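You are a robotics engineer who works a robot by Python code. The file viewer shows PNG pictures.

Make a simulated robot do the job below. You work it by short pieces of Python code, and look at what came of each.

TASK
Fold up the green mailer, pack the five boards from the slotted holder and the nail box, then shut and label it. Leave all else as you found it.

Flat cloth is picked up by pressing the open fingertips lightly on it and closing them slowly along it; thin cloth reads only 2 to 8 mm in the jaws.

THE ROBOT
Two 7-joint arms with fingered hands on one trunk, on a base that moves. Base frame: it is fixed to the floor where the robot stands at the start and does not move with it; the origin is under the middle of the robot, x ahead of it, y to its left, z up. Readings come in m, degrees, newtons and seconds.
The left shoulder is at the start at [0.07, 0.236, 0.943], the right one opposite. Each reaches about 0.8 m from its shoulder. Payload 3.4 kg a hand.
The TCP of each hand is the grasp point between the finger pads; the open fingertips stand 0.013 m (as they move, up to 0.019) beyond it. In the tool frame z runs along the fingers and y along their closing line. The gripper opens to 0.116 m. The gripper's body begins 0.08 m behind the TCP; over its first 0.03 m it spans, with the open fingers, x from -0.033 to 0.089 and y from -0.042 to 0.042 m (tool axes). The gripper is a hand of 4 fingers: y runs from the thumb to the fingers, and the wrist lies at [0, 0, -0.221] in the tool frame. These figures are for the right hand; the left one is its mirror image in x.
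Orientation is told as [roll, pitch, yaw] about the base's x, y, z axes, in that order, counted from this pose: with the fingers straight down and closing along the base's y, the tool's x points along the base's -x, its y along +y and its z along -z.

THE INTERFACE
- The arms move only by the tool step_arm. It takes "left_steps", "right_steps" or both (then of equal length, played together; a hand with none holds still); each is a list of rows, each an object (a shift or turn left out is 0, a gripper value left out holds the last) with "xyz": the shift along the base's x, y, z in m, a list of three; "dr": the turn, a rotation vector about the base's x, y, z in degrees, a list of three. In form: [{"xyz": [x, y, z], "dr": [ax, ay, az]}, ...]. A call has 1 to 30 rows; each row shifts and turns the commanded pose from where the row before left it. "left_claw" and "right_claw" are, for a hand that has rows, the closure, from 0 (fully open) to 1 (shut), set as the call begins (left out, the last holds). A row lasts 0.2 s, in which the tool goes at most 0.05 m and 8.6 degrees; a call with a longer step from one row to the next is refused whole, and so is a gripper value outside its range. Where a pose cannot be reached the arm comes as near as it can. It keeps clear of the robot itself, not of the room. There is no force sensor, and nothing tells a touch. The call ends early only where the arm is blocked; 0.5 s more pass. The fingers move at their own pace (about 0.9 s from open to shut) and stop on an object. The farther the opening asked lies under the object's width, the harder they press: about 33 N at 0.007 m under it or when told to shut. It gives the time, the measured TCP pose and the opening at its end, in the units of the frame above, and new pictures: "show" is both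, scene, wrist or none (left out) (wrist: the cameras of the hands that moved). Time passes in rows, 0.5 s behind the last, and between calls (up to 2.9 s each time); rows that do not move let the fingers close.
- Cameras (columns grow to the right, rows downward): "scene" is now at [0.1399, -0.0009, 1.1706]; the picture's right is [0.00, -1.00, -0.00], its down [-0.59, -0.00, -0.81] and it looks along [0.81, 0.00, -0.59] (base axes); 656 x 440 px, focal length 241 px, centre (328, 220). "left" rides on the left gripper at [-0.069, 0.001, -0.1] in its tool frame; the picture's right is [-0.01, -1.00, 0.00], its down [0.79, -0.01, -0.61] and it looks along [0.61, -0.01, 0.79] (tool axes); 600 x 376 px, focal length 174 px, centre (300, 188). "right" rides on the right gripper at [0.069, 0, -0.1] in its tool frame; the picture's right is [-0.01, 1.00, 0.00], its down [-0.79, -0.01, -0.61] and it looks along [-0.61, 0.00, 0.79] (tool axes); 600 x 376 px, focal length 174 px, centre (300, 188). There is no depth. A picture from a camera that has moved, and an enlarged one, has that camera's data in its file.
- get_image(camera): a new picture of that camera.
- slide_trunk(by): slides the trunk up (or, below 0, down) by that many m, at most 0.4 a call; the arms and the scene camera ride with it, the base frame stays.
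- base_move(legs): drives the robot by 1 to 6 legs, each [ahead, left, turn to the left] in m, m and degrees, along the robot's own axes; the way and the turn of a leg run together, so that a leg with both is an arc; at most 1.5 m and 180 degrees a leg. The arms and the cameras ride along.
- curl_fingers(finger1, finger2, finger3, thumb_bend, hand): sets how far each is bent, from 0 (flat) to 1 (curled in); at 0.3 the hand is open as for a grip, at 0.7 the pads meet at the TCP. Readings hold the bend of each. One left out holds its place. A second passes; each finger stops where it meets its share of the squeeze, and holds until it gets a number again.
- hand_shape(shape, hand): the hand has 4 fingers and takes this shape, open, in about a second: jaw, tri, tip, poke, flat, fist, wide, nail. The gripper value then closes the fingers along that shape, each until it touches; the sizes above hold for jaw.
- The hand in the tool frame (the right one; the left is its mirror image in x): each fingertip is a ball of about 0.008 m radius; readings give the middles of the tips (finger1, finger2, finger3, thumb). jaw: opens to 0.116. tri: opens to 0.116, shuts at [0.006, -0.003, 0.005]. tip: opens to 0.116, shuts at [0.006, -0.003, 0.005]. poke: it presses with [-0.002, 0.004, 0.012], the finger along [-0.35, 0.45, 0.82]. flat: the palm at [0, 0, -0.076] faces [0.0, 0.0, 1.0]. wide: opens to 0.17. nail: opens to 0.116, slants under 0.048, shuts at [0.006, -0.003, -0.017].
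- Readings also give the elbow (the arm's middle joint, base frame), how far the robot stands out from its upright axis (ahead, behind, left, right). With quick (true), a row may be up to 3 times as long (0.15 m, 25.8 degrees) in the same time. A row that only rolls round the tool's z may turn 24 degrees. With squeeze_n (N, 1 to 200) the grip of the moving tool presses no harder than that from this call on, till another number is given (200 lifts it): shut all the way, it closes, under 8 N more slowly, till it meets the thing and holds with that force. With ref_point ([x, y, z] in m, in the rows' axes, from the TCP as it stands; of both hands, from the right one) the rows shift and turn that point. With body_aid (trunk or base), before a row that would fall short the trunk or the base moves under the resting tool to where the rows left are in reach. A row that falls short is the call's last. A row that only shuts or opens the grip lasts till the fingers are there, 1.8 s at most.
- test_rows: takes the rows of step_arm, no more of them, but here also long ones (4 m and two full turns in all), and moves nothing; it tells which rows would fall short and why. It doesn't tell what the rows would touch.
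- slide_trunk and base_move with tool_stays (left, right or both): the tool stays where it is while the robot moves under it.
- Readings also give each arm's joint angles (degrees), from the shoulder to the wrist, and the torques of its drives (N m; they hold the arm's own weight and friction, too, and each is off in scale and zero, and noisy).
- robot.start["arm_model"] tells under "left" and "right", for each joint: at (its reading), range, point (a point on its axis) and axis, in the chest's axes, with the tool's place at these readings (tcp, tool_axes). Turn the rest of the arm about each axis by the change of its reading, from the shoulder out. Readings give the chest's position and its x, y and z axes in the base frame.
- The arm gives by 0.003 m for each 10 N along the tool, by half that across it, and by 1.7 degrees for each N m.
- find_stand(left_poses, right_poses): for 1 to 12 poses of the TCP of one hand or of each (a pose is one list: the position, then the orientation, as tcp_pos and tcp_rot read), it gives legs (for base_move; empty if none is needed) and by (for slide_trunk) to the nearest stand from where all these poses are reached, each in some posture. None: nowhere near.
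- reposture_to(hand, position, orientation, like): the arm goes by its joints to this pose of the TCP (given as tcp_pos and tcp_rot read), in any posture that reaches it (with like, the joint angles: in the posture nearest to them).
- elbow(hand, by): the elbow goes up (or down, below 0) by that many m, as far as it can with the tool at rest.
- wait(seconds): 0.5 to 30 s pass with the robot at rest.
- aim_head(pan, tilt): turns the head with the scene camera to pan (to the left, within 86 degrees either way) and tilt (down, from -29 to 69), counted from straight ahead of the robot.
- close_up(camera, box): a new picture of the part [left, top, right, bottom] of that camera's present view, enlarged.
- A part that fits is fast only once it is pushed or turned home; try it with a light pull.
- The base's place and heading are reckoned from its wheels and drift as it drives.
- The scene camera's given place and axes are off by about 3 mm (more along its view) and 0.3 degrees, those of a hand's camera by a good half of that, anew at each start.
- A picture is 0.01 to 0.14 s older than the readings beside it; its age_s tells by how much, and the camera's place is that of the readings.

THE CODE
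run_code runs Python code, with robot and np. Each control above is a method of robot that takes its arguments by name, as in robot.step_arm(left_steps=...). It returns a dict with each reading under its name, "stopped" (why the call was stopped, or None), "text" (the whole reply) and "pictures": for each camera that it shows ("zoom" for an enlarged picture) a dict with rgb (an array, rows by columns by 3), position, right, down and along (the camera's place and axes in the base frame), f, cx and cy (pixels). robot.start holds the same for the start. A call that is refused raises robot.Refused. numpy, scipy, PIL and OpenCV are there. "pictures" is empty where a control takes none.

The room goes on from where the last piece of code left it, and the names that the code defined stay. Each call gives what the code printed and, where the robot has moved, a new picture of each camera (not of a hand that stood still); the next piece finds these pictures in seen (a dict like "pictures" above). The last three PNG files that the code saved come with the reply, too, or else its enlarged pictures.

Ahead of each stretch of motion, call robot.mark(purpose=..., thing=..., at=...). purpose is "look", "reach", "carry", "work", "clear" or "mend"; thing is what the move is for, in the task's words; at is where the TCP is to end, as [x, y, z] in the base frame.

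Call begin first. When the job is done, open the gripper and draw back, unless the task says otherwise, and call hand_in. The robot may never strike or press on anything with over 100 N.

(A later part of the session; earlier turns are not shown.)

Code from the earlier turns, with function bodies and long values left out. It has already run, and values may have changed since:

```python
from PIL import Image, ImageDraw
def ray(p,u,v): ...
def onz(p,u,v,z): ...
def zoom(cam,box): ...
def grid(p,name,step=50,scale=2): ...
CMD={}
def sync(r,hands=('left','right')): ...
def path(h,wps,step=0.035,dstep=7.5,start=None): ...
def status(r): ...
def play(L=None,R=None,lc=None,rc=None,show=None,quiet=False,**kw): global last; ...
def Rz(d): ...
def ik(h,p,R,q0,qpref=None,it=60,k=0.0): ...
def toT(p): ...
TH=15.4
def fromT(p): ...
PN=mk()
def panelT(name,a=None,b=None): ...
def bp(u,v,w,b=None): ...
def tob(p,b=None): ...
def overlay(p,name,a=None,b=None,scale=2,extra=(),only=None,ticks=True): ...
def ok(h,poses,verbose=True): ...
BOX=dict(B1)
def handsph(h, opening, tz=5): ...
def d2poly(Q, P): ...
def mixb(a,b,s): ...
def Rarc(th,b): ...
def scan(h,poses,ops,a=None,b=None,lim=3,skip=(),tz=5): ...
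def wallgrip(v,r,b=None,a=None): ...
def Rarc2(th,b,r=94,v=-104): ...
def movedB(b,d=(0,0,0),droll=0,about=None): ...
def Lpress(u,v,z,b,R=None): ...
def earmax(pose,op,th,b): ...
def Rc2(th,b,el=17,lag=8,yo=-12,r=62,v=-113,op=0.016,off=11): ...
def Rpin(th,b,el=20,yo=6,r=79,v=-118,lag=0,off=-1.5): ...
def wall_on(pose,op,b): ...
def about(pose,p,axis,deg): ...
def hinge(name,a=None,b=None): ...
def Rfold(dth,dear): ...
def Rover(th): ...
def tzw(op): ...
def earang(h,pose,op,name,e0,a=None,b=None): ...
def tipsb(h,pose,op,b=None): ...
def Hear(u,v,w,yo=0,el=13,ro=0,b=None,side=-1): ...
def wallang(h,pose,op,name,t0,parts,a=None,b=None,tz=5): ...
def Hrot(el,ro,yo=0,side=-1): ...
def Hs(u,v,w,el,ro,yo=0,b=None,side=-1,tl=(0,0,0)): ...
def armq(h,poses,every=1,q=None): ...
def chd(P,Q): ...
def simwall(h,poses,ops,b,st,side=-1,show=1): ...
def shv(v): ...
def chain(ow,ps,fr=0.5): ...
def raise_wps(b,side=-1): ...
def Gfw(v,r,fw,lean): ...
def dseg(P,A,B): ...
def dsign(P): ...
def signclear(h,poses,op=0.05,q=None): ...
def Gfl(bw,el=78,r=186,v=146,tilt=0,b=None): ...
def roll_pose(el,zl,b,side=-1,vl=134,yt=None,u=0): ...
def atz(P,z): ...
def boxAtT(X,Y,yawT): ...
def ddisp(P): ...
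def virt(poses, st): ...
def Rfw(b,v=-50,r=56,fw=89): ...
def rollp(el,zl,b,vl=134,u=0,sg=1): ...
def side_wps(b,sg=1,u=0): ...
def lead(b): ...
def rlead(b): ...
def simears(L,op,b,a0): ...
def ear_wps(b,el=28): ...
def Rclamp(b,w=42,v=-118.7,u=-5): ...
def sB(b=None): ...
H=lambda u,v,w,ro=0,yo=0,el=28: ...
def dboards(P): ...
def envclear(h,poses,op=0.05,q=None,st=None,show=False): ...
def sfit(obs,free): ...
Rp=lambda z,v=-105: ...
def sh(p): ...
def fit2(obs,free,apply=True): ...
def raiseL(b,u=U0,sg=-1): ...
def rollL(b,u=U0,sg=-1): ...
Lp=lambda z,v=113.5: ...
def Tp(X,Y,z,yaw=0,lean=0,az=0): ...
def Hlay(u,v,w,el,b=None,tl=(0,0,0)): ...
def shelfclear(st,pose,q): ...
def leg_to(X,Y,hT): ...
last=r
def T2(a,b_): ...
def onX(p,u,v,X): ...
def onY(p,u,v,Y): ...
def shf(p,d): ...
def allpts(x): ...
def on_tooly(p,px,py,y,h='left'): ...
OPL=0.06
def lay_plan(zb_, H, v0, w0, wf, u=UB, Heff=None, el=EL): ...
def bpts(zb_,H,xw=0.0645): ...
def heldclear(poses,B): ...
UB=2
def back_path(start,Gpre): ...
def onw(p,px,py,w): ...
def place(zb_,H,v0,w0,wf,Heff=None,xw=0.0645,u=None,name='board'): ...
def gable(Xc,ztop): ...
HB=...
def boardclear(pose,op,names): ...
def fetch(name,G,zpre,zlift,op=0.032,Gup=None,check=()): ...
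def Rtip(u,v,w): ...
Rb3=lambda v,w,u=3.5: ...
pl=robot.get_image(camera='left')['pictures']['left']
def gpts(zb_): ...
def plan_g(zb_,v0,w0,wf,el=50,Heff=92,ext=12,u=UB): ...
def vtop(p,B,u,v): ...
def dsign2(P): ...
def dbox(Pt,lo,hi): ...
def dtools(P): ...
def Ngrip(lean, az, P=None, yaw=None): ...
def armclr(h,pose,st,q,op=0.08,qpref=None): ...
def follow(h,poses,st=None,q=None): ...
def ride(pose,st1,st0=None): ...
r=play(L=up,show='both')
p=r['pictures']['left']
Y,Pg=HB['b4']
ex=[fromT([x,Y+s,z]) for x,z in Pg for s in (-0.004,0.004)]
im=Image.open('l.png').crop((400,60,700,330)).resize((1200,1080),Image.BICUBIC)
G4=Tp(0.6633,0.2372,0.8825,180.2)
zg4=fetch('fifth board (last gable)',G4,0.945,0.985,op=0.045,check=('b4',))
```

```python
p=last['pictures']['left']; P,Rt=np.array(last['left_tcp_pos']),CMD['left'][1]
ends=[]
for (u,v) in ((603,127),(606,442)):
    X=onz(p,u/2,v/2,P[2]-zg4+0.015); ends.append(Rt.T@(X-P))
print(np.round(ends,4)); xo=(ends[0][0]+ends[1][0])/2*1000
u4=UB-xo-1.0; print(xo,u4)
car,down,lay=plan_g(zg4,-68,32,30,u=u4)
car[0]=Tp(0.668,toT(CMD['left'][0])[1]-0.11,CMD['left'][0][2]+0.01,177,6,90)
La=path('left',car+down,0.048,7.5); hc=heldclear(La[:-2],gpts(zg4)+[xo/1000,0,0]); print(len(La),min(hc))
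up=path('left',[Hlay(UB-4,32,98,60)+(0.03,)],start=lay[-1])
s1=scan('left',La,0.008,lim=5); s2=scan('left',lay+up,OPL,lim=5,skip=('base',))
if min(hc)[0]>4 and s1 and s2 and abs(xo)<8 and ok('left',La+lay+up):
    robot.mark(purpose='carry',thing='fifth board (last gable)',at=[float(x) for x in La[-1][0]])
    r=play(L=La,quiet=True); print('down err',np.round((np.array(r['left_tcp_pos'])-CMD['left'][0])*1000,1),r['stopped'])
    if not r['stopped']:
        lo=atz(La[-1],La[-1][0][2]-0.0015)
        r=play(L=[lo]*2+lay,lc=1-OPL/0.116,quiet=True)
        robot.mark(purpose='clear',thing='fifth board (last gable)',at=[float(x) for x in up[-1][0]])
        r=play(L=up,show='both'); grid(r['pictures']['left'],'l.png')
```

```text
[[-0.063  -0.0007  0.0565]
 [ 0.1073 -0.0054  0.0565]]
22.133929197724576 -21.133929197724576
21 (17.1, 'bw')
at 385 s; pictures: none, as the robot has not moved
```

```python
xo=2.0; u4=UB-xo
car,down,lay=plan_g(zg4,-68,32,30,u=u4)
car[0]=Tp(0.668,toT(CMD['left'][0])[1]-0.11,CMD['left'][0][2]+0.01,177,6,90)
La=path('left',car+down,0.048,7.5); hc=heldclear(La[:-2],gpts(zg4)+[xo/1000,0,0]); print(len(La),min(hc))
up=path('left',[Hlay(UB-4,32,98,60)+(0.03,)],start=lay[-1])
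s1=scan('left',La,0.008,lim=5); s2=scan('left',lay+up,OPL,lim=5,skip=('base',))
if min(hc)[0]>4 and s1 and s2 and ok('left',La+lay+up):
    robot.mark(purpose='carry',thing='fifth board (last gable)',at=[float(x) for x in La[-1][0]])
    r=play(L=La,quiet=True); print('down err',np.round((np.array(r['left_tcp_pos'])-CMD['left'][0])*1000,1),r['stopped'])
    if not r['stopped']:
        lo=atz(La[-1],La[-1][0][2]-0.0015)
        r=play(L=[lo]*2+lay,lc=1-OPL/0.116,quiet=True)
        robot.mark(purpose='clear',thing='fifth board (last gable)',at=[float(x) for x in up[-1][0]])
        r=play(L=up,show='both'); grid(r['pictures']['left'],'l.png')
```

```text
21 (16.1, 'bw')
down err [-1.5  1.4 -0.7] None
t 394.5 stopped None
left [ 0.7735 -0.1757  0.8986] [29.8, -0.1, -164.3] err mm [ 0.3  1.  -3.2] deg 0.3 open 0.0603 elb [0.5831, 0.1747, 1.1871] q [85.7, 2.2, -107.0, 79.1, -82.6, 43.2, 163.5]
right [ 0.8501 -0.4008  1.0694] [6.7, 3.8, 75.6] err mm [-1.2 -2.6 -0.6] deg 0.3 open 0.1176 elb [0.6156, -0.5418, 1.2395] q [103.4, 69.9, -93.7, 90.4, -82.6, 106.1, 51.1]
chest [0.3116, -0.1285, 1.2152]
at 394 s; pictures: scene, left, l.png
```

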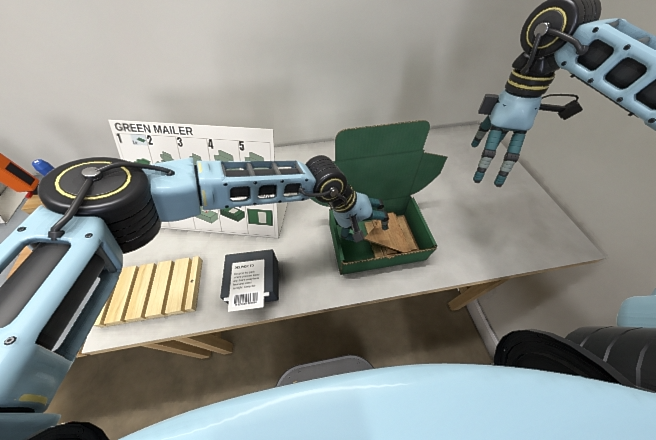

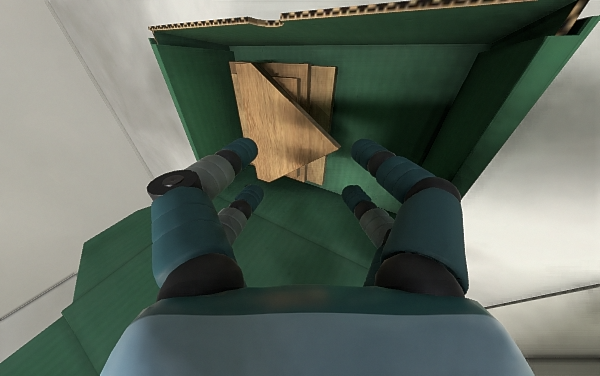

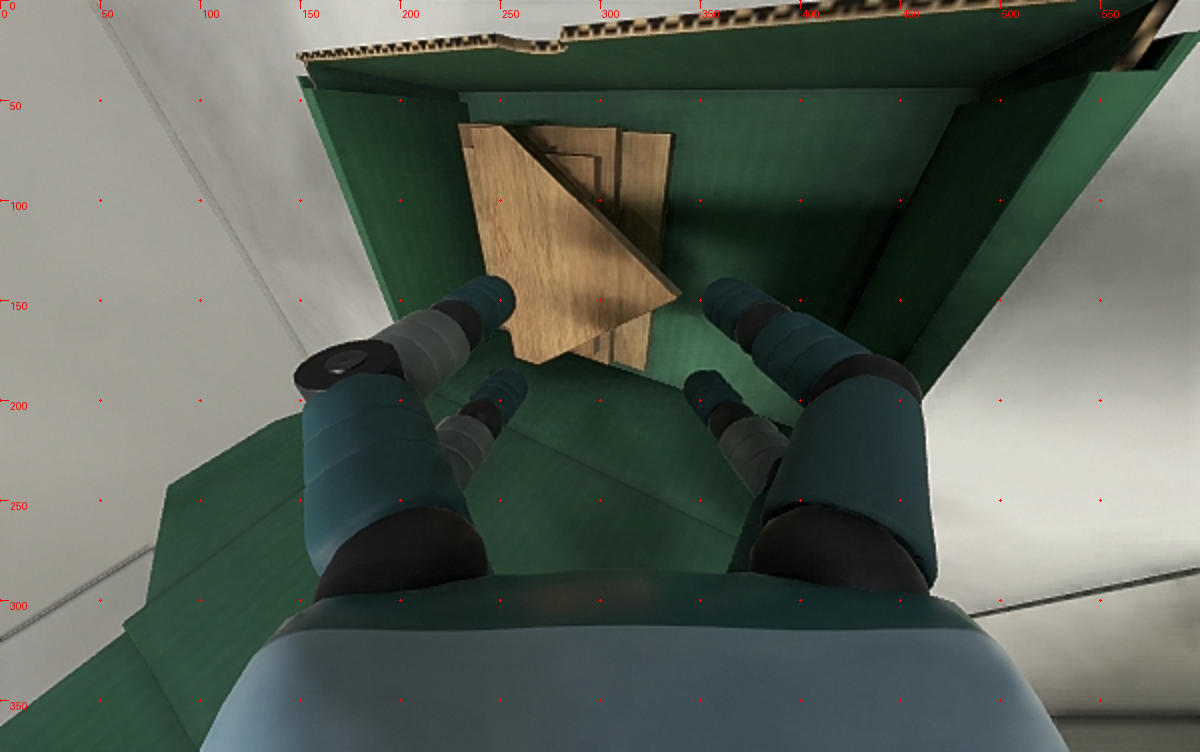

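```python
def dstack(W):
    Pb=np.array([tob(w) for w in W])/1000
    d=[dbox(Pb,(-.065,-.106,0),(.067,.018,.008)),dbox(Pb,(-.065,-.106,0),(.067,-.005,.016)),dbox(Pb,(-.056,-.1,0),(.06,-.011,.024))]
    Q=np.c_[Pb[:,0],Pb[:,1],Pb[:,2]-0.040]
    g=np.array([(-.064,-.087),(.065,-.077),(.064,-.058),(0,.036),(-.065,-.068)])
    Q2=Q.copy(); Q2[:,2]=np.where(Q[:,2]>0,Q[:,2],np.minimum(0,Q[:,2]+0.013)); d.append(d2poly(Q2,g))
    return np.minimum.reduce(d)
def minclr(h,pose,op,a=None,b=None,skip=('base',),tz=5):
    S,N=handsph(h,op,tz); W=pose[0]+S[:,:3]@pose[1].T; best=(999,'')
    for k in PN:
        if k in skip: continue
        R,t=panelT(k,a,b); d=(d2poly((W-t)@R,np.array(PN[k][2])/1000)-S[:,3])*1000; i=d.argmin()
        if d[i]<best[0]: best=(round(float(d[i]),1),k+':'+N[i])
    return best
def Nplace(u,v,azT,lean=40,w=8.7):
    return Ngrip(lean,azT+BOX['yaw'],P=bp(u,v,w))
res=[]
S,N=handsph('left',0.078)
for azT in (170,180,195,210,225,240,255,270):
    best=None
    for u in (-10,10,25,35,42):
        for v in (45,52,58,64,70):
            # footprint for skew 0 and 27
            okf=True
            for sk in (0,27):
                Q=Rz(azT-180+sk)[:2,:2]; C=np.array([[sx*22.5,sy*31] for sx in (-1,1) for sy in (-1,1)])@Q.T+[u,v]
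                if C[:,1].min()<19 or C[:,1].max()>105 or C[:,0].max()>75 or C[:,0].min()<-66: okf=False
            if not okf: continue
            G=Nplace(u,v,azT); m=minclr('left',G,0.078); W=G[0]+S[:,:3]@G[1].T; ds=(dstack(W)-S[:,3]).min()*1000
            sc=min(m[0],ds)
            if best is None or sc>best[0]: best=(round(sc,1),u,v,m,round(ds,1),np.round(toT(G[0]-G[1][:,2]*0.221),3))
    print(azT,best)
```

```text
170 (-11.0, -10, 58, (-11.0, 'iwL:f1prox'), np.float64(-8.4), array([ 0.562, -0.327,  0.998]))
180 (-11.0, -10, 58, (-11.0, 'iwL:f1prox'), np.float64(-8.4), array([ 0.56 , -0.35 ,  0.998]))
195 (-8.4, 35, 58, (-8.4, 'iwL:f1prox'), np.float64(-7.8), array([ 0.609, -0.384,  0.998]))
210 (-8.4, 25, 58, (-8.4, 'iwL:f1mid'), np.float64(-7.4), array([ 0.612, -0.415,  0.998]))
225 (-8.0, 10, 58, (-8.0, 'iwL:f1tip'), np.float64(-6.5), array([ 0.618, -0.442,  0.998]))
240 (-3.7, 10, 58, (-3.7, 'iwL:f1tip'), np.float64(4.1), array([ 0.645, -0.463,  0.998]))
255 (np.float64(8.4), 10, 52, (10.7, 'iwL:f1tip'), np.float64(8.4), array([ 0.677, -0.482,  0.998]))
270 (9.2, 10, 58, (9.2, 'bw:f3prox'), np.float64(13.1), array([ 0.711, -0.48 ,  0.998]))
at 394 s; pictures: none, as the robot has not moved
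```

```python
q1=[95,10,-100,90,-85,90,-150]
for azT,lean in ((255,40),(265,40),(255,30),(255,20)):
  for st in ((0.30,-0.30,0,1.215),(0.32,-0.33,-8,1.215),(0.33,-0.36,-8,1.215),(0.33,-0.33,-12,1.28)):
    G=Nplace(10,55,azT,lean)
    c=np.r_[fromT([st[0],st[1],0])[:2],st[3]]; C=Rz(TH+st[2])
    for qq in ([80,0,-100,70,-85,80,-150],[80,0,-100,70,-85,80,150]):
        q,e,pts=ik('left',C.T@(G[0]-c),C.T@G[1],qq); E=toT(c+C@pts[3])
        if e<0.003: print(azT,lean,st,np.round(q),np.round(E,2))
```

```text
255 40 (0.32, -0.33, -8, 1.215) [  80.  -11. -122.   71.  -98.   98.   80.] [ 0.66 -0.22  1.15]
255 40 (0.33, -0.36, -8, 1.215) [  81.   -5. -122.   81.  -99.   98.   84.] [ 0.69 -0.22  1.16]
255 40 (0.33, -0.33, -12, 1.28) [  72.  -11. -127.   65. -101.   93.   82.] [ 0.67 -0.24  1.18]
265 40 (0.32, -0.33, -8, 1.215) [  78.  -12. -120.   65.  -94.  100.   84.] [ 0.66 -0.22  1.15]
265 40 (0.33, -0.36, -8, 1.215) [  80.   -5. -120.   76.  -95.  100.   88.] [ 0.68 -0.22  1.15]
265 40 (0.33, -0.33, -12, 1.28) [  70.  -11. -124.   59.  -97.   95.   85.] [ 0.67 -0.24  1.17]
255 30 (0.3, -0.3, 0, 1.215) [  78.  -21. -119.   57.  -98.   91.   67.] [ 0.61 -0.18  1.15]
255 30 (0.32, -0.33, -8, 1.215) [  82.   -3. -118.   81.  -99.   91.   81.] [ 0.68 -0.18  1.17]
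255 30 (0.33, -0.36, -8, 1.215) [  83.    3. -119.   90. -101.   91.   85.] [ 0.7  -0.18  1.17]
255 30 (0.33, -0.33, -12, 1.28) [  75.   -2. -124.   77. -103.   85.   85.] [ 0.69 -0.2   1.2 ]
255 20 (0.3, -0.3, 0, 1.215) [  80.  -11. -115.   68.  -99.   84.   69.] [ 0.63 -0.14  1.16]
255 20 (0.32, -0.33, -8, 1.215) [  83.    6. -116.   90. -101.   83.   81.] [ 0.69 -0.14  1.17]
255 20 (0.33, -0.36, -8, 1.215) [  84.   12. -117.   98. -103.   83.   83.] [ 0.7  -0.14  1.17]
255 20 (0.33, -0.33, -12, 1.28) [  77.    7. -121.   86. -105.   77.   85.] [ 0.71 -0.16  1.2 ]
at 394 s; pictures: none, as the robot has not moved
```

```python
def nowst():
    x,y,hd=last['robot x, y, heading']; t=toT([x,y,0]); return np.array([t[0],t[1],hd-TH,0])
def Vm(th):
    t=np.radians(th)
    return np.eye(2) if abs(t)<1e-6 else np.array([[np.sin(t)/t,-(1-np.cos(t))/t],[(1-np.cos(t))/t,np.sin(t)/t]])
def arcleg(a,b):
    th=b[2]-a[2]; d=Rz(-a[2])[:2,:2]@(np.array(b[:2])-np.array(a[:2])); l=np.linalg.solve(Vm(th),d); return [float(l[0]),float(l[1]),float(th)]
def arcpath(a,leg,n=10,arc=True):
    out=[]
    for f in np.linspace(0,1,n+1)[1:]:
        d=(Vm(leg[2]*f) if arc else np.eye(2))@(np.array(leg[:2])*f); p=np.array(a[:2])+Rz(a[2])[:2,:2]@d; out.append(np.array([p[0],p[1],a[2]+leg[2]*f,0]))
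    return out
def elbshelf(st,Eb):
    E=toT(ride((Eb,np.eye(3)),st)[0]); return np.hypot(max(E[0]-0.324,0),max(E[1]+0.658,0))-0.075
Eb=np.array(last['right_elbow']); Rn=CMD['right']; s0=nowst(); print(s0)
for mid in (None,(0.285,-0.12,-2),(0.29,-0.11,-4),(0.30,-0.09,-6)):
  for S1 in ((0.375,0.05,-24),(0.375,0.07,-22)):
    pts=[s0]+([mid] if mid else [])+[S1]; legs=[arcleg(pts[i],pts[i+1]) for i in range(len(pts)-1)]
    for arc in (True,False):
        a=s0; sts=[]
        for l in legs: sts+=arcpath(a,l,8,arc); a=sts[-1]
        print(mid,S1,arc,'elb %.3f'%min(elbshelf(s,Eb) for s in sts),'hand',min(minclr('right',ride(Rn,s),0.118,tz=0) for s in sts),np.round(sts[-1],3))
```

```text
[ 0.2641 -0.1996 -0.3     0.    ]
None (0.375, 0.05, -24) True elb 0.016 hand (63.7, 'flR:f3tip') [  0.375   0.05  -24.      0.   ]
None (0.375, 0.05, -24) False elb 0.011 hand (64.0, 'flR:f3tip') [  0.322   0.069 -24.      0.   ]
None (0.375, 0.07, -22) True elb 0.026 hand (60.9, 'flR:f3tip') [  0.375   0.07  -22.      0.   ]
None (0.375, 0.07, -22) False elb 0.022 hand (61.2, 'flR:f3tip') [  0.323   0.088 -22.      0.   ]
(0.285, -0.12, -2) (0.375, 0.05, -24) True elb 0.051 hand (36.4, 'flR:f3tip') [  0.375   0.05  -24.      0.   ]
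(0.285, -0.12, -2) (0.375, 0.05, -24) False elb 0.050 hand (36.6, 'flR:f3tip') [  0.34    0.065 -24.      0.   ]
(0.285, -0.12, -2) (0.375, 0.07, -22) True elb 0.051 hand (36.4, 'flR:f3tip') [  0.375   0.07  -22.      0.   ]
(0.285, -0.12, -2) (0.375, 0.07, -22) False elb 0.051 hand (36.6, 'flR:f3tip') [  0.34    0.084 -22.      0.   ]
(0.29, -0.11, -4) (0.375, 0.05, -24) True elb 0.048 hand (42.2, 'flR:f3tip') [  0.375   0.05  -24.      0.   ]
(0.29, -0.11, -4) (0.375, 0.05, -24) False elb 0.046 hand (43.2, 'flR:f3tip') [  0.343   0.064 -24.      0.   ]
(0.29, -0.11, -4) (0.375, 0.07, -22) True elb 0.048 hand (42.2, 'flR:f3tip') [  0.375   0.07  -22.      0.   ]
(0.29, -0.11, -4) (0.375, 0.07, -22) False elb 0.047 hand (43.2, 'flR:f3tip') [  0.343   0.083 -22.      0.   ]
(0.3, -0.09, -6) (0.375, 0.05, -24) True elb 0.044 hand (44.2, 'flR:f3tip') [  0.375   0.05  -24.      0.   ]
(0.3, -0.09, -6) (0.375, 0.05, -24) False elb 0.043 hand (46.7, 'flR:f3tip') [  0.347   0.062 -24.      0.   ]
(0.3, -0.09, -6) (0.375, 0.07, -22) True elb 0.044 hand (44.2, 'flR:f3tip') [  0.375   0.07  -22.      0.   ]
(0.3, -0.09, -6) (0.375, 0.07, -22) False elb 0.043 hand (46.7, 'flR:f3tip') [  0.347   0.081 -22.      0.   ]
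at 394 s; pictures: none, as the robot has not moved
```

```python
S1=(0.375,0.05,-24,0); mid=(0.29,-0.11,-4); legs=[arcleg(s0,mid),arcleg(mid,S1)]; print(np.round(legs,3))
A_end=Tp(0.63,-0.11,1.03,105,12,150)
LA=path('left',[Hlay(UB-14,62,135,68),Tp(0.66,-0.23,0.985,145,14,110),A_end],0.048,8.3)
print(len(LA),ok('left',LA)); scan('left',LA,OPL,lim=12)
e=envclear('left',LA,show=3); print(e.min(0))
a=s0; sts=[]
for l in legs: sts+=arcpath(a,l,4); a=sts[-1]
S,N=handsph('left',0.09)
for s in sts:
    p=ride(A_end,s); W=p[0]+S[:,:3]@p[1].T; print(np.round(toT(p[0]),3),round((dsign2(W)-S[:,3]).min(),3),round((ddisp(W)-S[:,3]).min(),3),end=' | ')
B0=ride(A_end,S1)
G=Ngrip(40,153); print('\nG',toT(G[0]))
def back(G,d,dz=0): return (G[0]-G[1][:,2]*d+[0,0,dz],G[1])
wB=[Tp(0.80,0.25,1.02,20,26,150),(fromT([0.92,0.325,0.97]),Ngrip(40,160)[1]),(back(G,0.11)[0]+fromT([0,0.008,0]),G[1])]
LB=path('left',wB,0.048,8.3,start=B0)+path('left',[G],0.025,start=wB[-1])
q=np.array(last['left_joint angles'])
for p in LA: q=armclr('left',p,(*s0[:3],1.215),q)[0]
print(np.round(q))
for i,p in enumerate(LB):
    q,e,c,d,E,Wr=armclr('left',p,(*S1[:3],1.215),q,op=0.09); print(i,np.round(toT(p[0]),3),'e%.3f'%e,c,'d%.3f'%d,np.round(q),np.round(E,2))
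```

```text
[[  0.023   0.091  -3.7  ]
 [  0.044   0.177 -20.   ]]
13 True
0 [  90.    3. -107.   82.  -82.   48.  166.] elb [0.61 0.02 1.21] wr [ 0.69 -0.26  1.12] [0.169 0.168 0.198 0.   ]
3 [  98.   11. -107.   96.  -82.   56.  158.] elb [0.61 0.06 1.25] wr [ 0.67 -0.23  1.17] [0.151 0.136 0.231 0.   ]
6 [ 106.   23. -108.  112.  -85.   61.  142.] elb [0.59 0.11 1.28] wr [ 0.64 -0.18  1.2 ] [0.15  0.103 0.25  0.   ]
9 [ 111.   33. -108.  123.  -85.   66.  122.] elb [0.57 0.16 1.29] wr [ 0.62 -0.14  1.22] [0.162 0.107 0.215 0.   ]
12 [ 117.   46. -109.  133.  -86.   71.  101.] elb [0.53 0.21 1.3 ] wr [ 0.59 -0.09  1.25] [0.193 0.124 0.177 0.   ]
[0.1488 0.0998 0.1773 0.    ]
[ 0.637 -0.093  1.03 ] 0.177 0.122 | [ 0.645 -0.077  1.03 ] 0.174 0.122 | [ 0.653 -0.06   1.03 ] 0.171 0.122 | [ 0.661 -0.044  1.03 ] 0.168 0.122 | [ 0.681 -0.034  1.03 ] 0.153 0.122 | [ 0.702 -0.026  1.03 ] 0.137 0.122 | [ 0.724 -0.02   1.03 ] 0.121 0.122 | [ 0.746 -0.015  1.03 ] 0.104 0.123 | 
G [1.1257 0.2209 0.825 ]
[ 116.   44. -109.  132.  -86.   71.  102.]
0 [0.753 0.018 1.029] e0.000 [0.106 0.263] d0.263 [ 118.   51. -111.  138.  -89.   73.   92.] [0.77 0.35 1.3 ]
1 [0.76  0.051 1.028] e0.000 [0.107 0.25 ] d0.241 [ 120.   60. -113.  143.  -92.   75.   82.] [0.76 0.38 1.28]
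2 [0.766 0.084 1.026] e0.033 [0.11  0.242] d0.220 [ 122.   70. -115.  143.  -95.   77.   69.] [0.73 0.42 1.27]
3 [0.773 0.117 1.025] e0.063 [0.113 0.246] d0.202 [ 123.   83. -118.  143.  -99.   81.   54.] [0.69 0.46 1.24]
4 [0.78  0.151 1.024] e0.087 [0.117 0.268] d0.189 [ 124.   97. -118.  143. -103.   84.   36.] [0.64 0.49 1.2 ]
5 [0.787 0.184 1.022] e0.099 [0.122 0.258] d0.182 [ 123.  112. -117.  143. -106.   86.   16.] [0.59 0.5  1.16]
6 [0.793 0.217 1.021] e0.098 [0.127 0.229] d0.183 [ 121.  124. -113.  143. -106.   85.   -4.] [0.53 0.5  1.14]
7 [0.8  0.25 1.02] e0.081 [0.133 0.197] d0.192 [ 119.  133. -110.  143. -105.   83.  -23.] [0.49 0.5  1.13]
8 [0.817 0.261 1.013] e0.058 [0.122 0.171] d0.206 [ 118.  133. -112.  143. -107.   79.  -34.] [0.49 0.5  1.13]
9 [0.834 0.271 1.006] e0.030 [0.111 0.146] d0.222 [ 118.  133. -113.  143. -108.   75.  -45.] [0.49 0.5  1.13]
10 [0.851 0.282 0.999] e0.000 [0.101 0.123] d0.240 [ 117.  133. -115.  143. -108.   70.  -56.] [0.49 0.5  1.13]
11 [0.869 0.293 0.991] e0.000 [0.091 0.102] d0.259 [ 117.  132. -116.  139. -107.   66.  -68.] [0.49 0.5  1.13]
12 [0.886 0.304 0.984] e0.000 [0.08  0.082] d0.281 [ 117.  131. -117.  134. -105.   62.  -80.] [0.5  0.5  1.13]
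13 [0.903 0.314 0.977] e0.000 [0.07  0.064] d0.303 [ 118.  130. -119.  129. -102.   58.  -92.] [0.5  0.5  1.13]
14 [0.92  0.325 0.97 ] e0.000 [0.06  0.048] d0.328 [ 119.  128. -121.  123.  -99.   55. -106.] [0.51 0.5  1.13]
15 [0.958 0.313 0.955] e0.000 [0.018 0.033] d0.362 [ 123.  119. -128.  114.  -97.   50. -106.] [0.56 0.5  1.14]
16 [0.997 0.301 0.94 ] e0.000 [-0.006  0.04 ] d0.398 [ 127.  108. -137.  105.  -92.   43. -108.] [0.61 0.5  1.16]
17 [1.035 0.289 0.924] e0.000 [0.003 0.039] d0.436 [ 126.   93. -146.   94.  -77.   33. -115.] [0.66 0.48 1.2 ]
18 [1.073 0.277 0.909] e0.000 [0.033 0.042] d0.475 [ 114.   78. -145.   82.  -48.   25. -134.] [0.71 0.45 1.22]
19 [1.084 0.265 0.892] e0.000 [0.035 0.035] d0.487 [ 107.   73. -142.   77.  -40.   23. -139.] [0.73 0.43 1.22]
20 [1.094 0.254 0.876] e0.000 [0.037 0.033] d0.499 [  99.   69. -137.   73.  -34.   21. -144.] [0.74 0.42 1.21]
21 [1.105 0.243 0.859] e0.000 [0.039 0.036] d0.512 [  92.   65. -132.   67.  -29.   21. -148.] [0.76 0.4  1.2 ]
22 [1.115 0.232 0.842] e0.000 [0.03  0.042] d0.526 [  85.   60. -128.   61.  -25.   21. -151.] [0.77 0.38 1.19]
23 [1.126 0.221 0.825] e0.000 [0.022 0.049] d0.540 [  79.   55. -123.   54.  -21.   23. -154.] [0.77 0.36 1.17]
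at 394 s; pictures: scene
```

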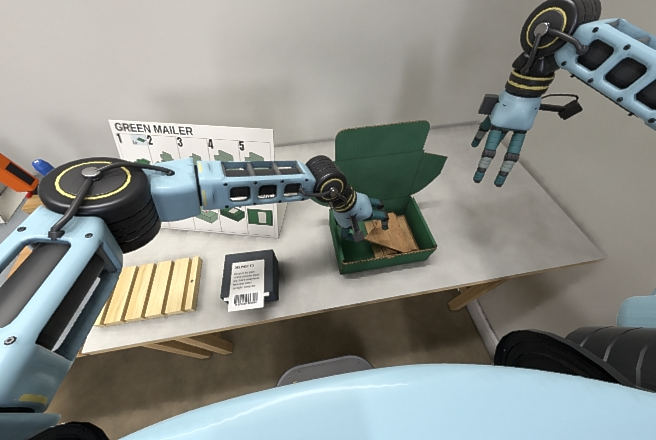

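```python
def unride(pose,st1):
    x,y,hd=last['robot x, y, heading']; Q=Rz(TH+st1[2]-hd); return (np.array([x,y,0])+Q.T@(pose[0]-fromT([st1[0],st1[1],0])),Q.T@pose[1])
def Np(X,Y,z,lean,azT,yawT=None): return Tp(X,Y,z,azT-180 if yawT is None else yawT,lean,azT)
B0=Np(0.87,0.315,1.0,18,178); A_end=unride(B0,S1); print(toT(A_end[0]))
wB=[Np(0.96,0.335,0.97,30,172),Np(1.04,0.32,0.93,38,163),Np(1.09,0.275,0.885,40,146)]
LB=path('left',wB,0.04,8.3,start=B0); nB=len(LB); LB+=path('left',[G],0.025,start=wB[-1])
LA=path('left',[Hlay(UB-14,62,135,68),Tp(0.67,-0.23,0.985,150,12,100),Tp(0.66,0.0,1.0,75,6,150),A_end],0.048,8.4)
print(len(LA),ok('left',LA)); scan('left',LA,OPL,lim=12)
q=np.array(last['left_joint angles'])
for i,p in enumerate(LA):
    q,e,c,d,E,Wr=armclr('left',p,(*s0[:3],1.215),q,op=0.02)
    if i%3==0 or i==len(LA)-1: print('A',i,np.round(toT(p[0]),3),'e%.3f'%e,c,'d%.3f'%d,np.round(q),np.round(E,2))
for s in sts: print(armclr('left',ride(A_end,s),(*s[:3],1.215),q,op=0.02)[2],end=' ')
print()
for i,p in enumerate(LB):
    q,e,c,d,E,Wr=armclr('left',p,(*S1[:3],1.215),q,op=0.02 if i<nB else 0.085); print(i,np.round(toT(p[0]),3),'e%.3f'%e,c,'d%.3f'%d,np.round(q),np.round(E,2))
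```

```text
[0.6108 0.242  1.    ]
23 True
A 0 [ 0.693 -0.361  0.92 ] e0.000 [0.182 0.513] d0.479 [  89.    2. -107.   80.  -81.   48.  165.] [0.61 0.02 1.2 ]
A 3 [ 0.679 -0.288  0.962] e0.000 [0.157 0.502] d0.434 [  98.   11. -106.   95.  -80.   59.  155.] [0.61 0.06 1.25]
A 6 [ 0.669 -0.207  0.986] e0.000 [0.147 0.489] d0.386 [ 104.   24. -107.  108.  -81.   65.  134.] [0.59 0.12 1.27]
A 9 [ 0.666 -0.138  0.991] e0.000 [0.149 0.478] d0.356 [ 106.   36. -108.  116.  -81.   69.  107.] [0.56 0.18 1.27]
A 12 [ 0.663 -0.069  0.996] e0.000 [0.168 0.478] d0.329 [ 109.   49. -110.  122.  -84.   73.   79.] [0.53 0.22 1.27]
A 15 [0.66 0.   1.  ] e0.000 [0.194 0.454] d0.308 [ 111.   63. -112.  128.  -87.   77.   49.] [0.48 0.27 1.26]
A 18 [0.639 0.104 1.   ] e0.000 [0.232 0.405] d0.277 [ 115.   85. -115.  135.  -97.   85.   12.] [0.39 0.31 1.23]
A 21 [0.618 0.207 1.   ] e0.000 [0.274 0.373] d0.272 [ 116.  108. -113.  136. -107.   87.  -32.] [0.28 0.31 1.18]
A 22 [0.611 0.242 1.   ] e0.000 [0.288 0.365] d0.279 [ 116.  115. -111.  134. -108.   86.  -48.] [0.26 0.3  1.17]
[0.281 0.348] [0.274 0.331] [0.266 0.314] [0.258 0.298] [0.218 0.246] [0.176 0.196] [0.133 0.149] [0.091 0.11 ] 
0 [0.9   0.322 0.99 ] e0.000 [0.07  0.083] d0.298 [ 115.  114. -114.  130. -111.   79.  -52.] [0.57 0.51 1.17]
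1 [0.93  0.328 0.98 ] e0.000 [0.057 0.057] d0.318 [ 115.  112. -117.  125. -114.   71.  -55.] [0.58 0.51 1.17]
2 [0.96  0.335 0.97 ] e0.000 [0.049 0.037] d0.340 [ 115.  110. -120.  120. -116.   63.  -59.] [0.59 0.5  1.17]
3 [0.987 0.33  0.957] e0.000 [0.032 0.034] d0.362 [ 116.  106. -124.  114. -115.   55.  -61.] [0.61 0.5  1.18]
4 [1.013 0.325 0.943] e0.000 [0.027 0.036] d0.386 [ 115.  101. -128.  108. -114.   46.  -63.] [0.63 0.5  1.19]
5 [1.04 0.32 0.93] e0.000 [0.032 0.039] d0.411 [ 115.   95. -132.  101. -111.   37.  -66.] [0.65 0.49 1.2 ]
6 [1.057 0.305 0.915] e0.000 [0.038 0.043] d0.433 [ 113.   89. -136.   95. -102.   29.  -75.] [0.67 0.48 1.21]
7 [1.073 0.29  0.9  ] e0.000 [0.036 0.047] d0.456 [ 109.   81. -138.   88.  -85.   22.  -91.] [0.7  0.46 1.21]
8 [1.09  0.275 0.885] e0.000 [0.038 0.035] d0.481 [ 100.   75. -133.   79.  -62.   19. -115.] [0.72 0.44 1.21]
9 [1.099 0.261 0.87 ] e0.000 [0.039 0.034] d0.495 [  93.   71. -128.   74.  -53.   19. -124.] [0.74 0.42 1.2 ]
10 [1.108 0.248 0.855] e0.000 [0.037 0.037] d0.510 [  86.   67. -122.   69.  -45.   20. -132.] [0.75 0.41 1.19]
11 [1.117 0.234 0.84 ] e0.000 [0.028 0.043] d0.525 [  79.   62. -117.   62.  -40.   22. -140.] [0.76 0.39 1.17]
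12 [1.126 0.221 0.825] e0.000 [0.022 0.048] d0.540 [  73.   57. -111.   54.  -36.   24. -146.] [0.77 0.37 1.16]
at 394 s; pictures: scene
```

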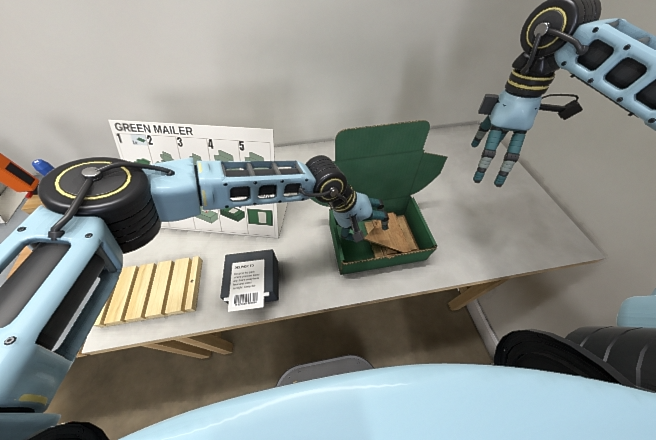

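```python
robot.mark(purpose='reach',thing='nail box',at=[float(x) for x in G[0]])
r=play(L=LA)
if not r['stopped']:
    r=robot.base_move(legs=legs); last=r; print(r['stopped'],r['robot x, y, heading'],nowst()); sync(r); status(r)
    pl=robot.get_image(camera='left')['pictures']['left']; grid(pl,'l.png')
```

```text
t 399.6 stopped None
left [0.523  0.3988 0.9998] [-0.3, -17.9, 36.8] err mm [-1.6  3.3 -0.2] deg 0.5 open 0.0603 elb [0.1659, 0.3446, 1.1664] q [114.6, 116.1, -110.2, 132.9, -107.6, 84.6, -50.6]
right [ 0.8511 -0.4007  1.0712] [6.7, 3.8, 75.6] err mm [-0.2 -2.5  1.2] deg 0.3 open 0.1176 elb [0.6181, -0.5407, 1.2424] q [103.2, 69.7, -93.8, 89.9, -82.7, 105.8, 50.8]
chest [0.3093, -0.1266, 1.2169]
None [0.3468, 0.1484, -8.6] [  0.3738   0.051  -24.       0.    ]
t 402.6 stopped None
left [0.7583 0.5373 0.9998] [-0.2, -17.9, 12.8] err mm [0. 0. 0.] deg 0.0 open 0.0603 elb [0.4118, 0.6364, 1.1688] q [114.6, 116.0, -110.1, 132.9, -107.6, 84.9, -50.3]
right [ 0.7324 -0.3235  1.0692] [6.8, 3.8, 51.6] err mm [0. 0. 0.] deg 0.0 open 0.1176 elb [0.4611, -0.3611, 1.2413] q [103.2, 69.7, -93.8, 90.0, -82.7, 105.8, 50.9]
chest [0.3489, 0.1448, 1.2164]
at 403 s; pictures: scene, right, left, l.png
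```

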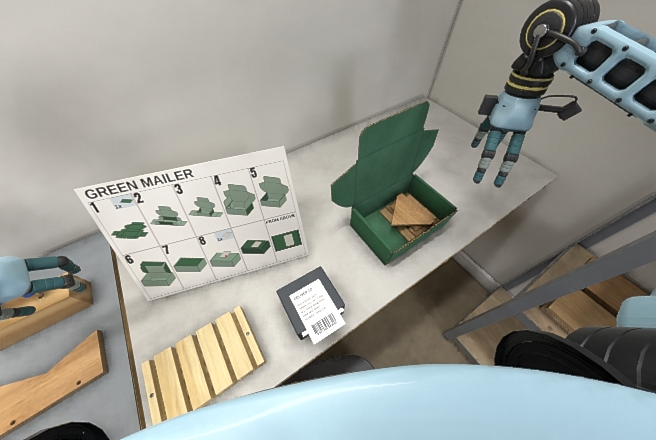

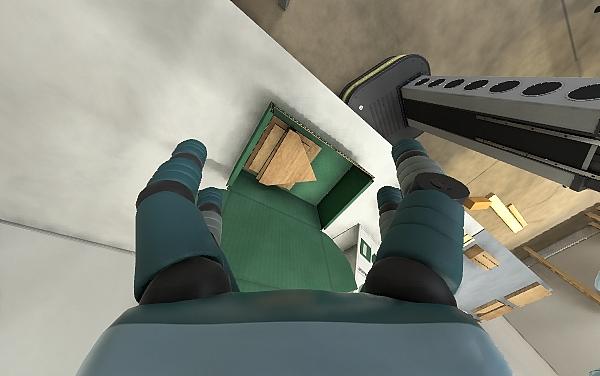

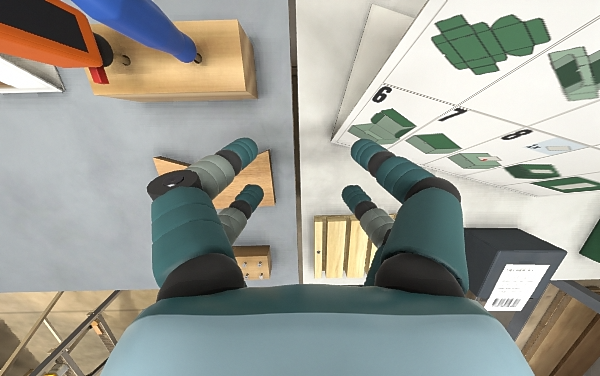

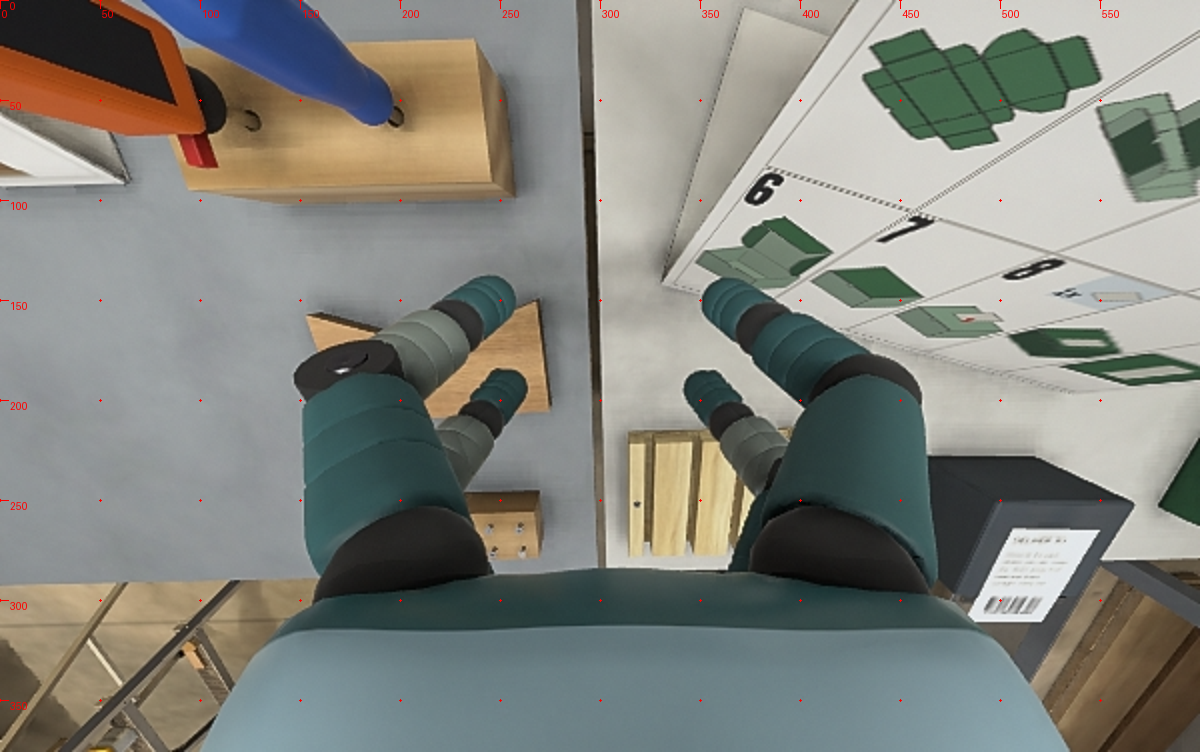

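```python
print('sign bl',onz(pl,664/2,283/2,0.802),toT(onz(pl,664/2,283/2,0.802)),'plate back',onz(pl,745/2,8/2,0.804))
print('stand FR',toT(onz(pl,515/2,196/2,0.8005)),'hole',toT(onz(pl,395/2,118/2,0.87)),'table edge',toT(onz(pl,600/2,300/2,0.8005)),'holder BL',toT(onz(pl,629/2,432/2,0.82)))
ps=seen['scene']; z1=zoom('scene',[50,160,200,320]); grid(z1,'z.png')
overlay(ps,'s.png',extra=[np.array([0.926,0.498,1.07]),np.array([0.781,0.498,0.803]),np.array([0.926,0.078,1.07])])
```

```text
sign bl [0.7813 0.4843 0.802 ] [0.8819 0.2594 0.802 ] plate back [0.9724 0.4841 0.804 ]
stand FR [0.9548 0.3827 0.8005] hole [0.9885 0.4348 0.87  ] table edge [0.8689 0.3162 0.8005] holder BL [0.7453 0.2925 0.82  ]
at 403 s; pictures: z.png, s.png
```

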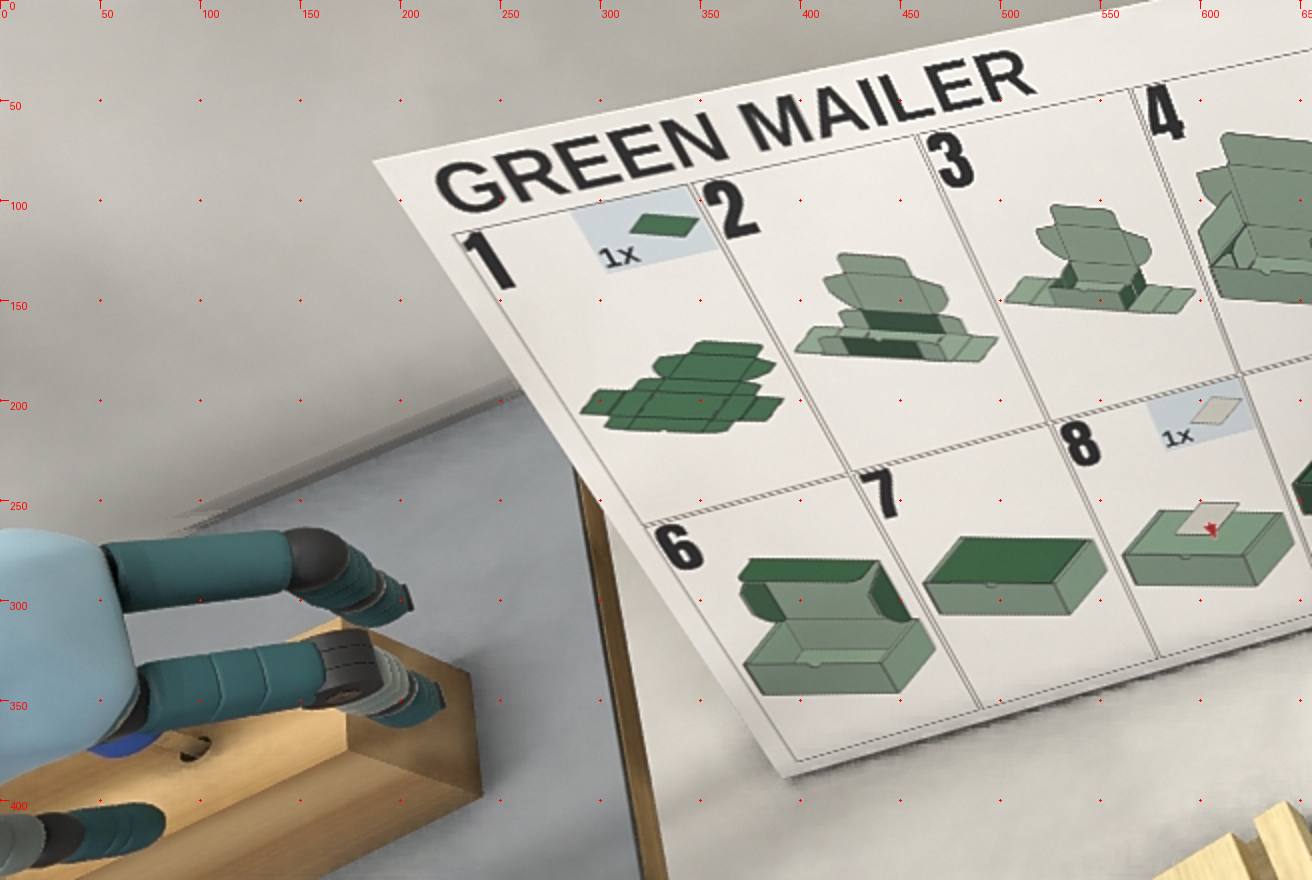

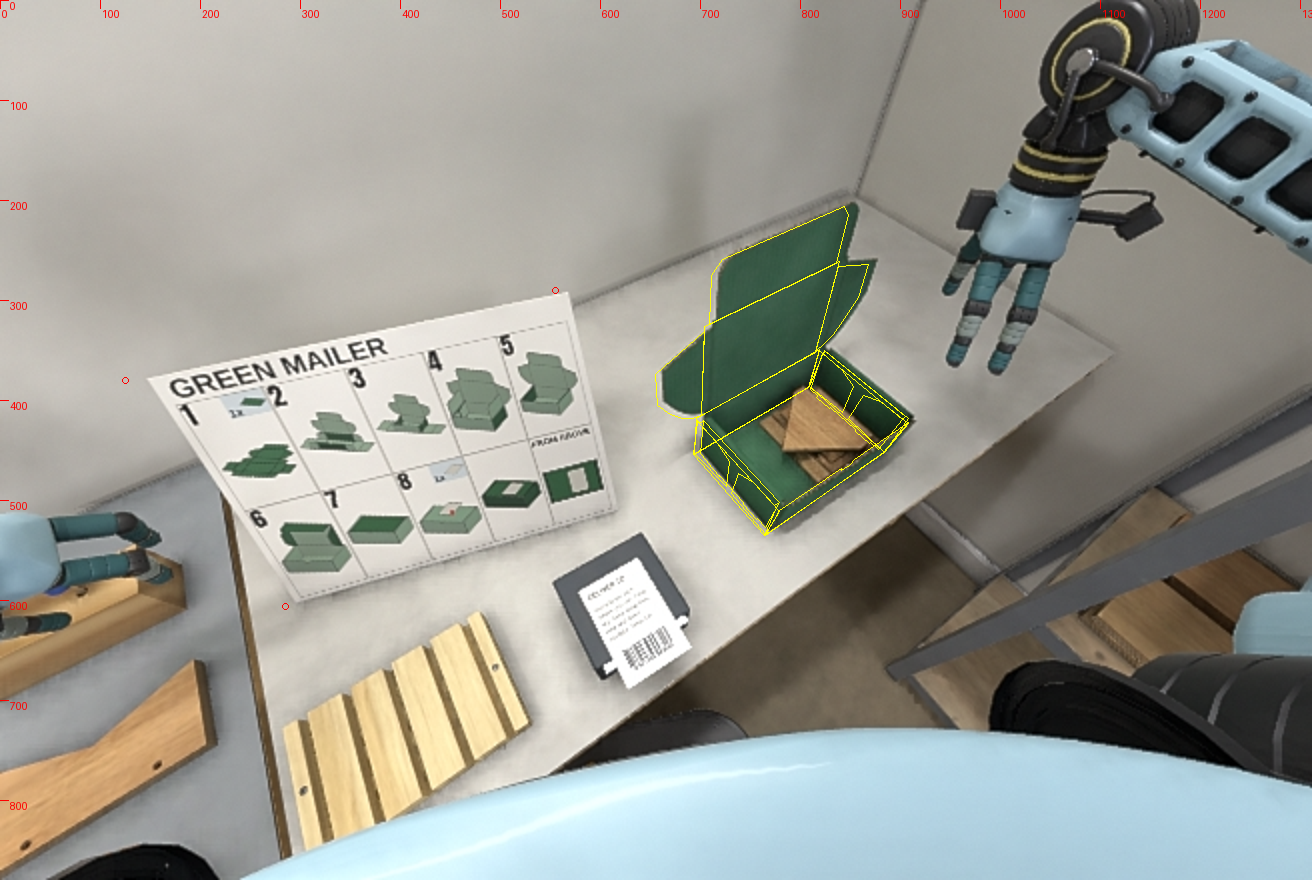

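```python
DR=fromT([0.001,-0.010,0])
_ds2,_dt=dsign2,dtools
dsign2=lambda P:_ds2(np.atleast_2d(P)-np.array([0,-0.012,0])); dtools=lambda P:_dt(np.atleast_2d(P)-fromT([0,-0.007,0]))
wB2=[(w[0]+DR,w[1]) for w in wB]
LB=path('left',wB2,0.035,8.0)
q=np.array(last['left_joint angles']); stn=(*nowst()[:3],1.216); cs=[]
for i,p in enumerate(LB):
    q,e,c,d,E,Wr=armclr('left',p,stn,q,op=0.06); cs.append(c); print(i,np.round(toT(p[0]),3),'e%.3f'%e,c,np.round(q))
if np.min(cs)>0.018 and ok('left',LB):
    r=play(L=LB,show='both'); pl=r['pictures']['left']; grid(pl,'l.png')
```

```text
0 [0.903 0.319 0.99 ] e0.000 [0.061 0.067] [ 114.  113. -114.  129. -111.   78.  -52.]
1 [0.932 0.322 0.98 ] e0.000 [0.044 0.048] [ 114.  111. -117.  125. -114.   70.  -54.]
2 [0.961 0.325 0.97 ] e0.000 [0.038 0.035] [ 114.  108. -120.  120. -116.   62.  -56.]
3 [0.988 0.32  0.957] e0.000 [0.028 0.029] [ 114.  104. -124.  115. -116.   54.  -58.]
4 [1.014 0.315 0.943] e0.000 [0.022 0.031] [ 113.   99. -127.  108. -115.   46.  -60.]
5 [1.041 0.31  0.93 ] e0.000 [0.027 0.035] [ 112.   93. -131.  102. -112.   36.  -63.]
6 [1.058 0.295 0.915] e0.000 [0.033 0.046] [ 110.   87. -134.   95. -103.   29.  -72.]
7 [1.074 0.28  0.9  ] e0.000 [0.039 0.049] [ 107.   80. -136.   88.  -88.   22.  -87.]
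8 [1.091 0.265 0.885] e0.000 [0.042 0.037] [  98.   74. -131.   79.  -65.   19. -111.]
t 405.0 stopped None
left [0.9816 0.5465 0.8869] [-0.1, -40.1, -18.4] err mm [0.1 1.3 1.9] deg 0.2 open 0.0603 elb [0.5772, 0.6152, 1.2029] q [90.5, 76.9, -120.3, 80.5, -70.6, 21.3, -108.8]
right [ 0.7323 -0.3216  1.07  ] [6.7, 3.8, 51.6] err mm [-0.1  1.9  0.8] deg 0.1 open 0.1176 elb [0.4589, -0.3602, 1.2395] q [102.4, 70.0, -92.7, 90.3, -83.0, 106.1, 51.0]
chest [0.3494, 0.1467, 1.2153]
at 405 s; pictures: scene, left, l.png
```

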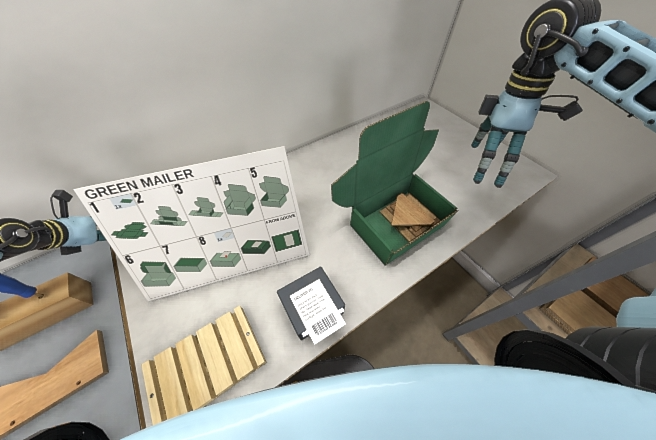

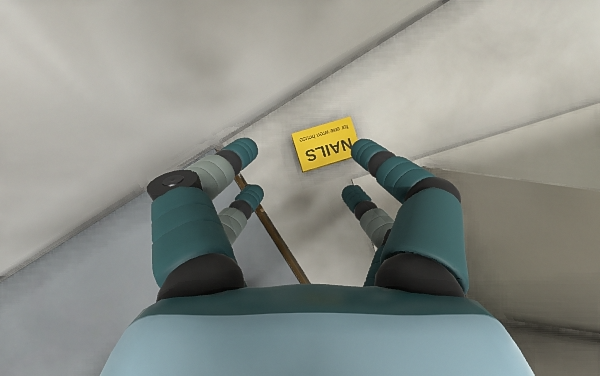

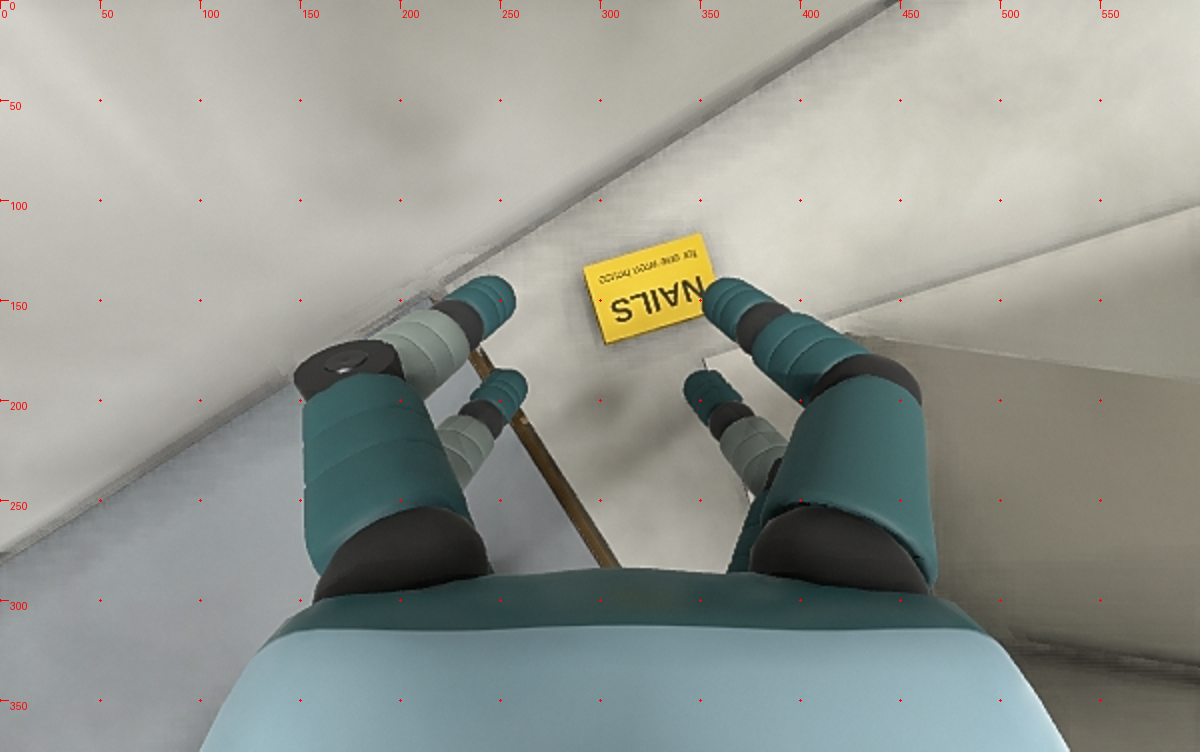

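```python
za=zoom('left',[275,105,395,195]); grid(za,'z.png')
zb=zoom('left',[340,90,600,376]); grid(zb,'z2.png')
print(pl['position'])
for u,v in ((705,360),(1200,205),(848,335),(1200,380),(1010,635),(1200,670)): print((u,v),np.round(onz(pl,u/2,v/2,0.804),3),np.round(ray(pl,u/2,v/2)[1],3))
```

```text
[0.9705 0.5504 1.0067]
(705, 360) [0.969 0.484 0.804] [-0.006 -0.309 -0.951]
(1200, 205) [0.965 0.168 0.804] [-0.012 -0.884 -0.468]
(848, 335) [0.957 0.399 0.804] [-0.053 -0.597 -0.8  ]
(1200, 380) [0.867 0.209 0.804] [-0.252 -0.832 -0.495]
(1010, 635) [0.767 0.37  0.804] [-0.6   -0.531 -0.598]
(1200, 670) [0.715 0.274 0.804] [-0.598 -0.646 -0.474]
at 405 s; pictures: z.png, z2.png
```

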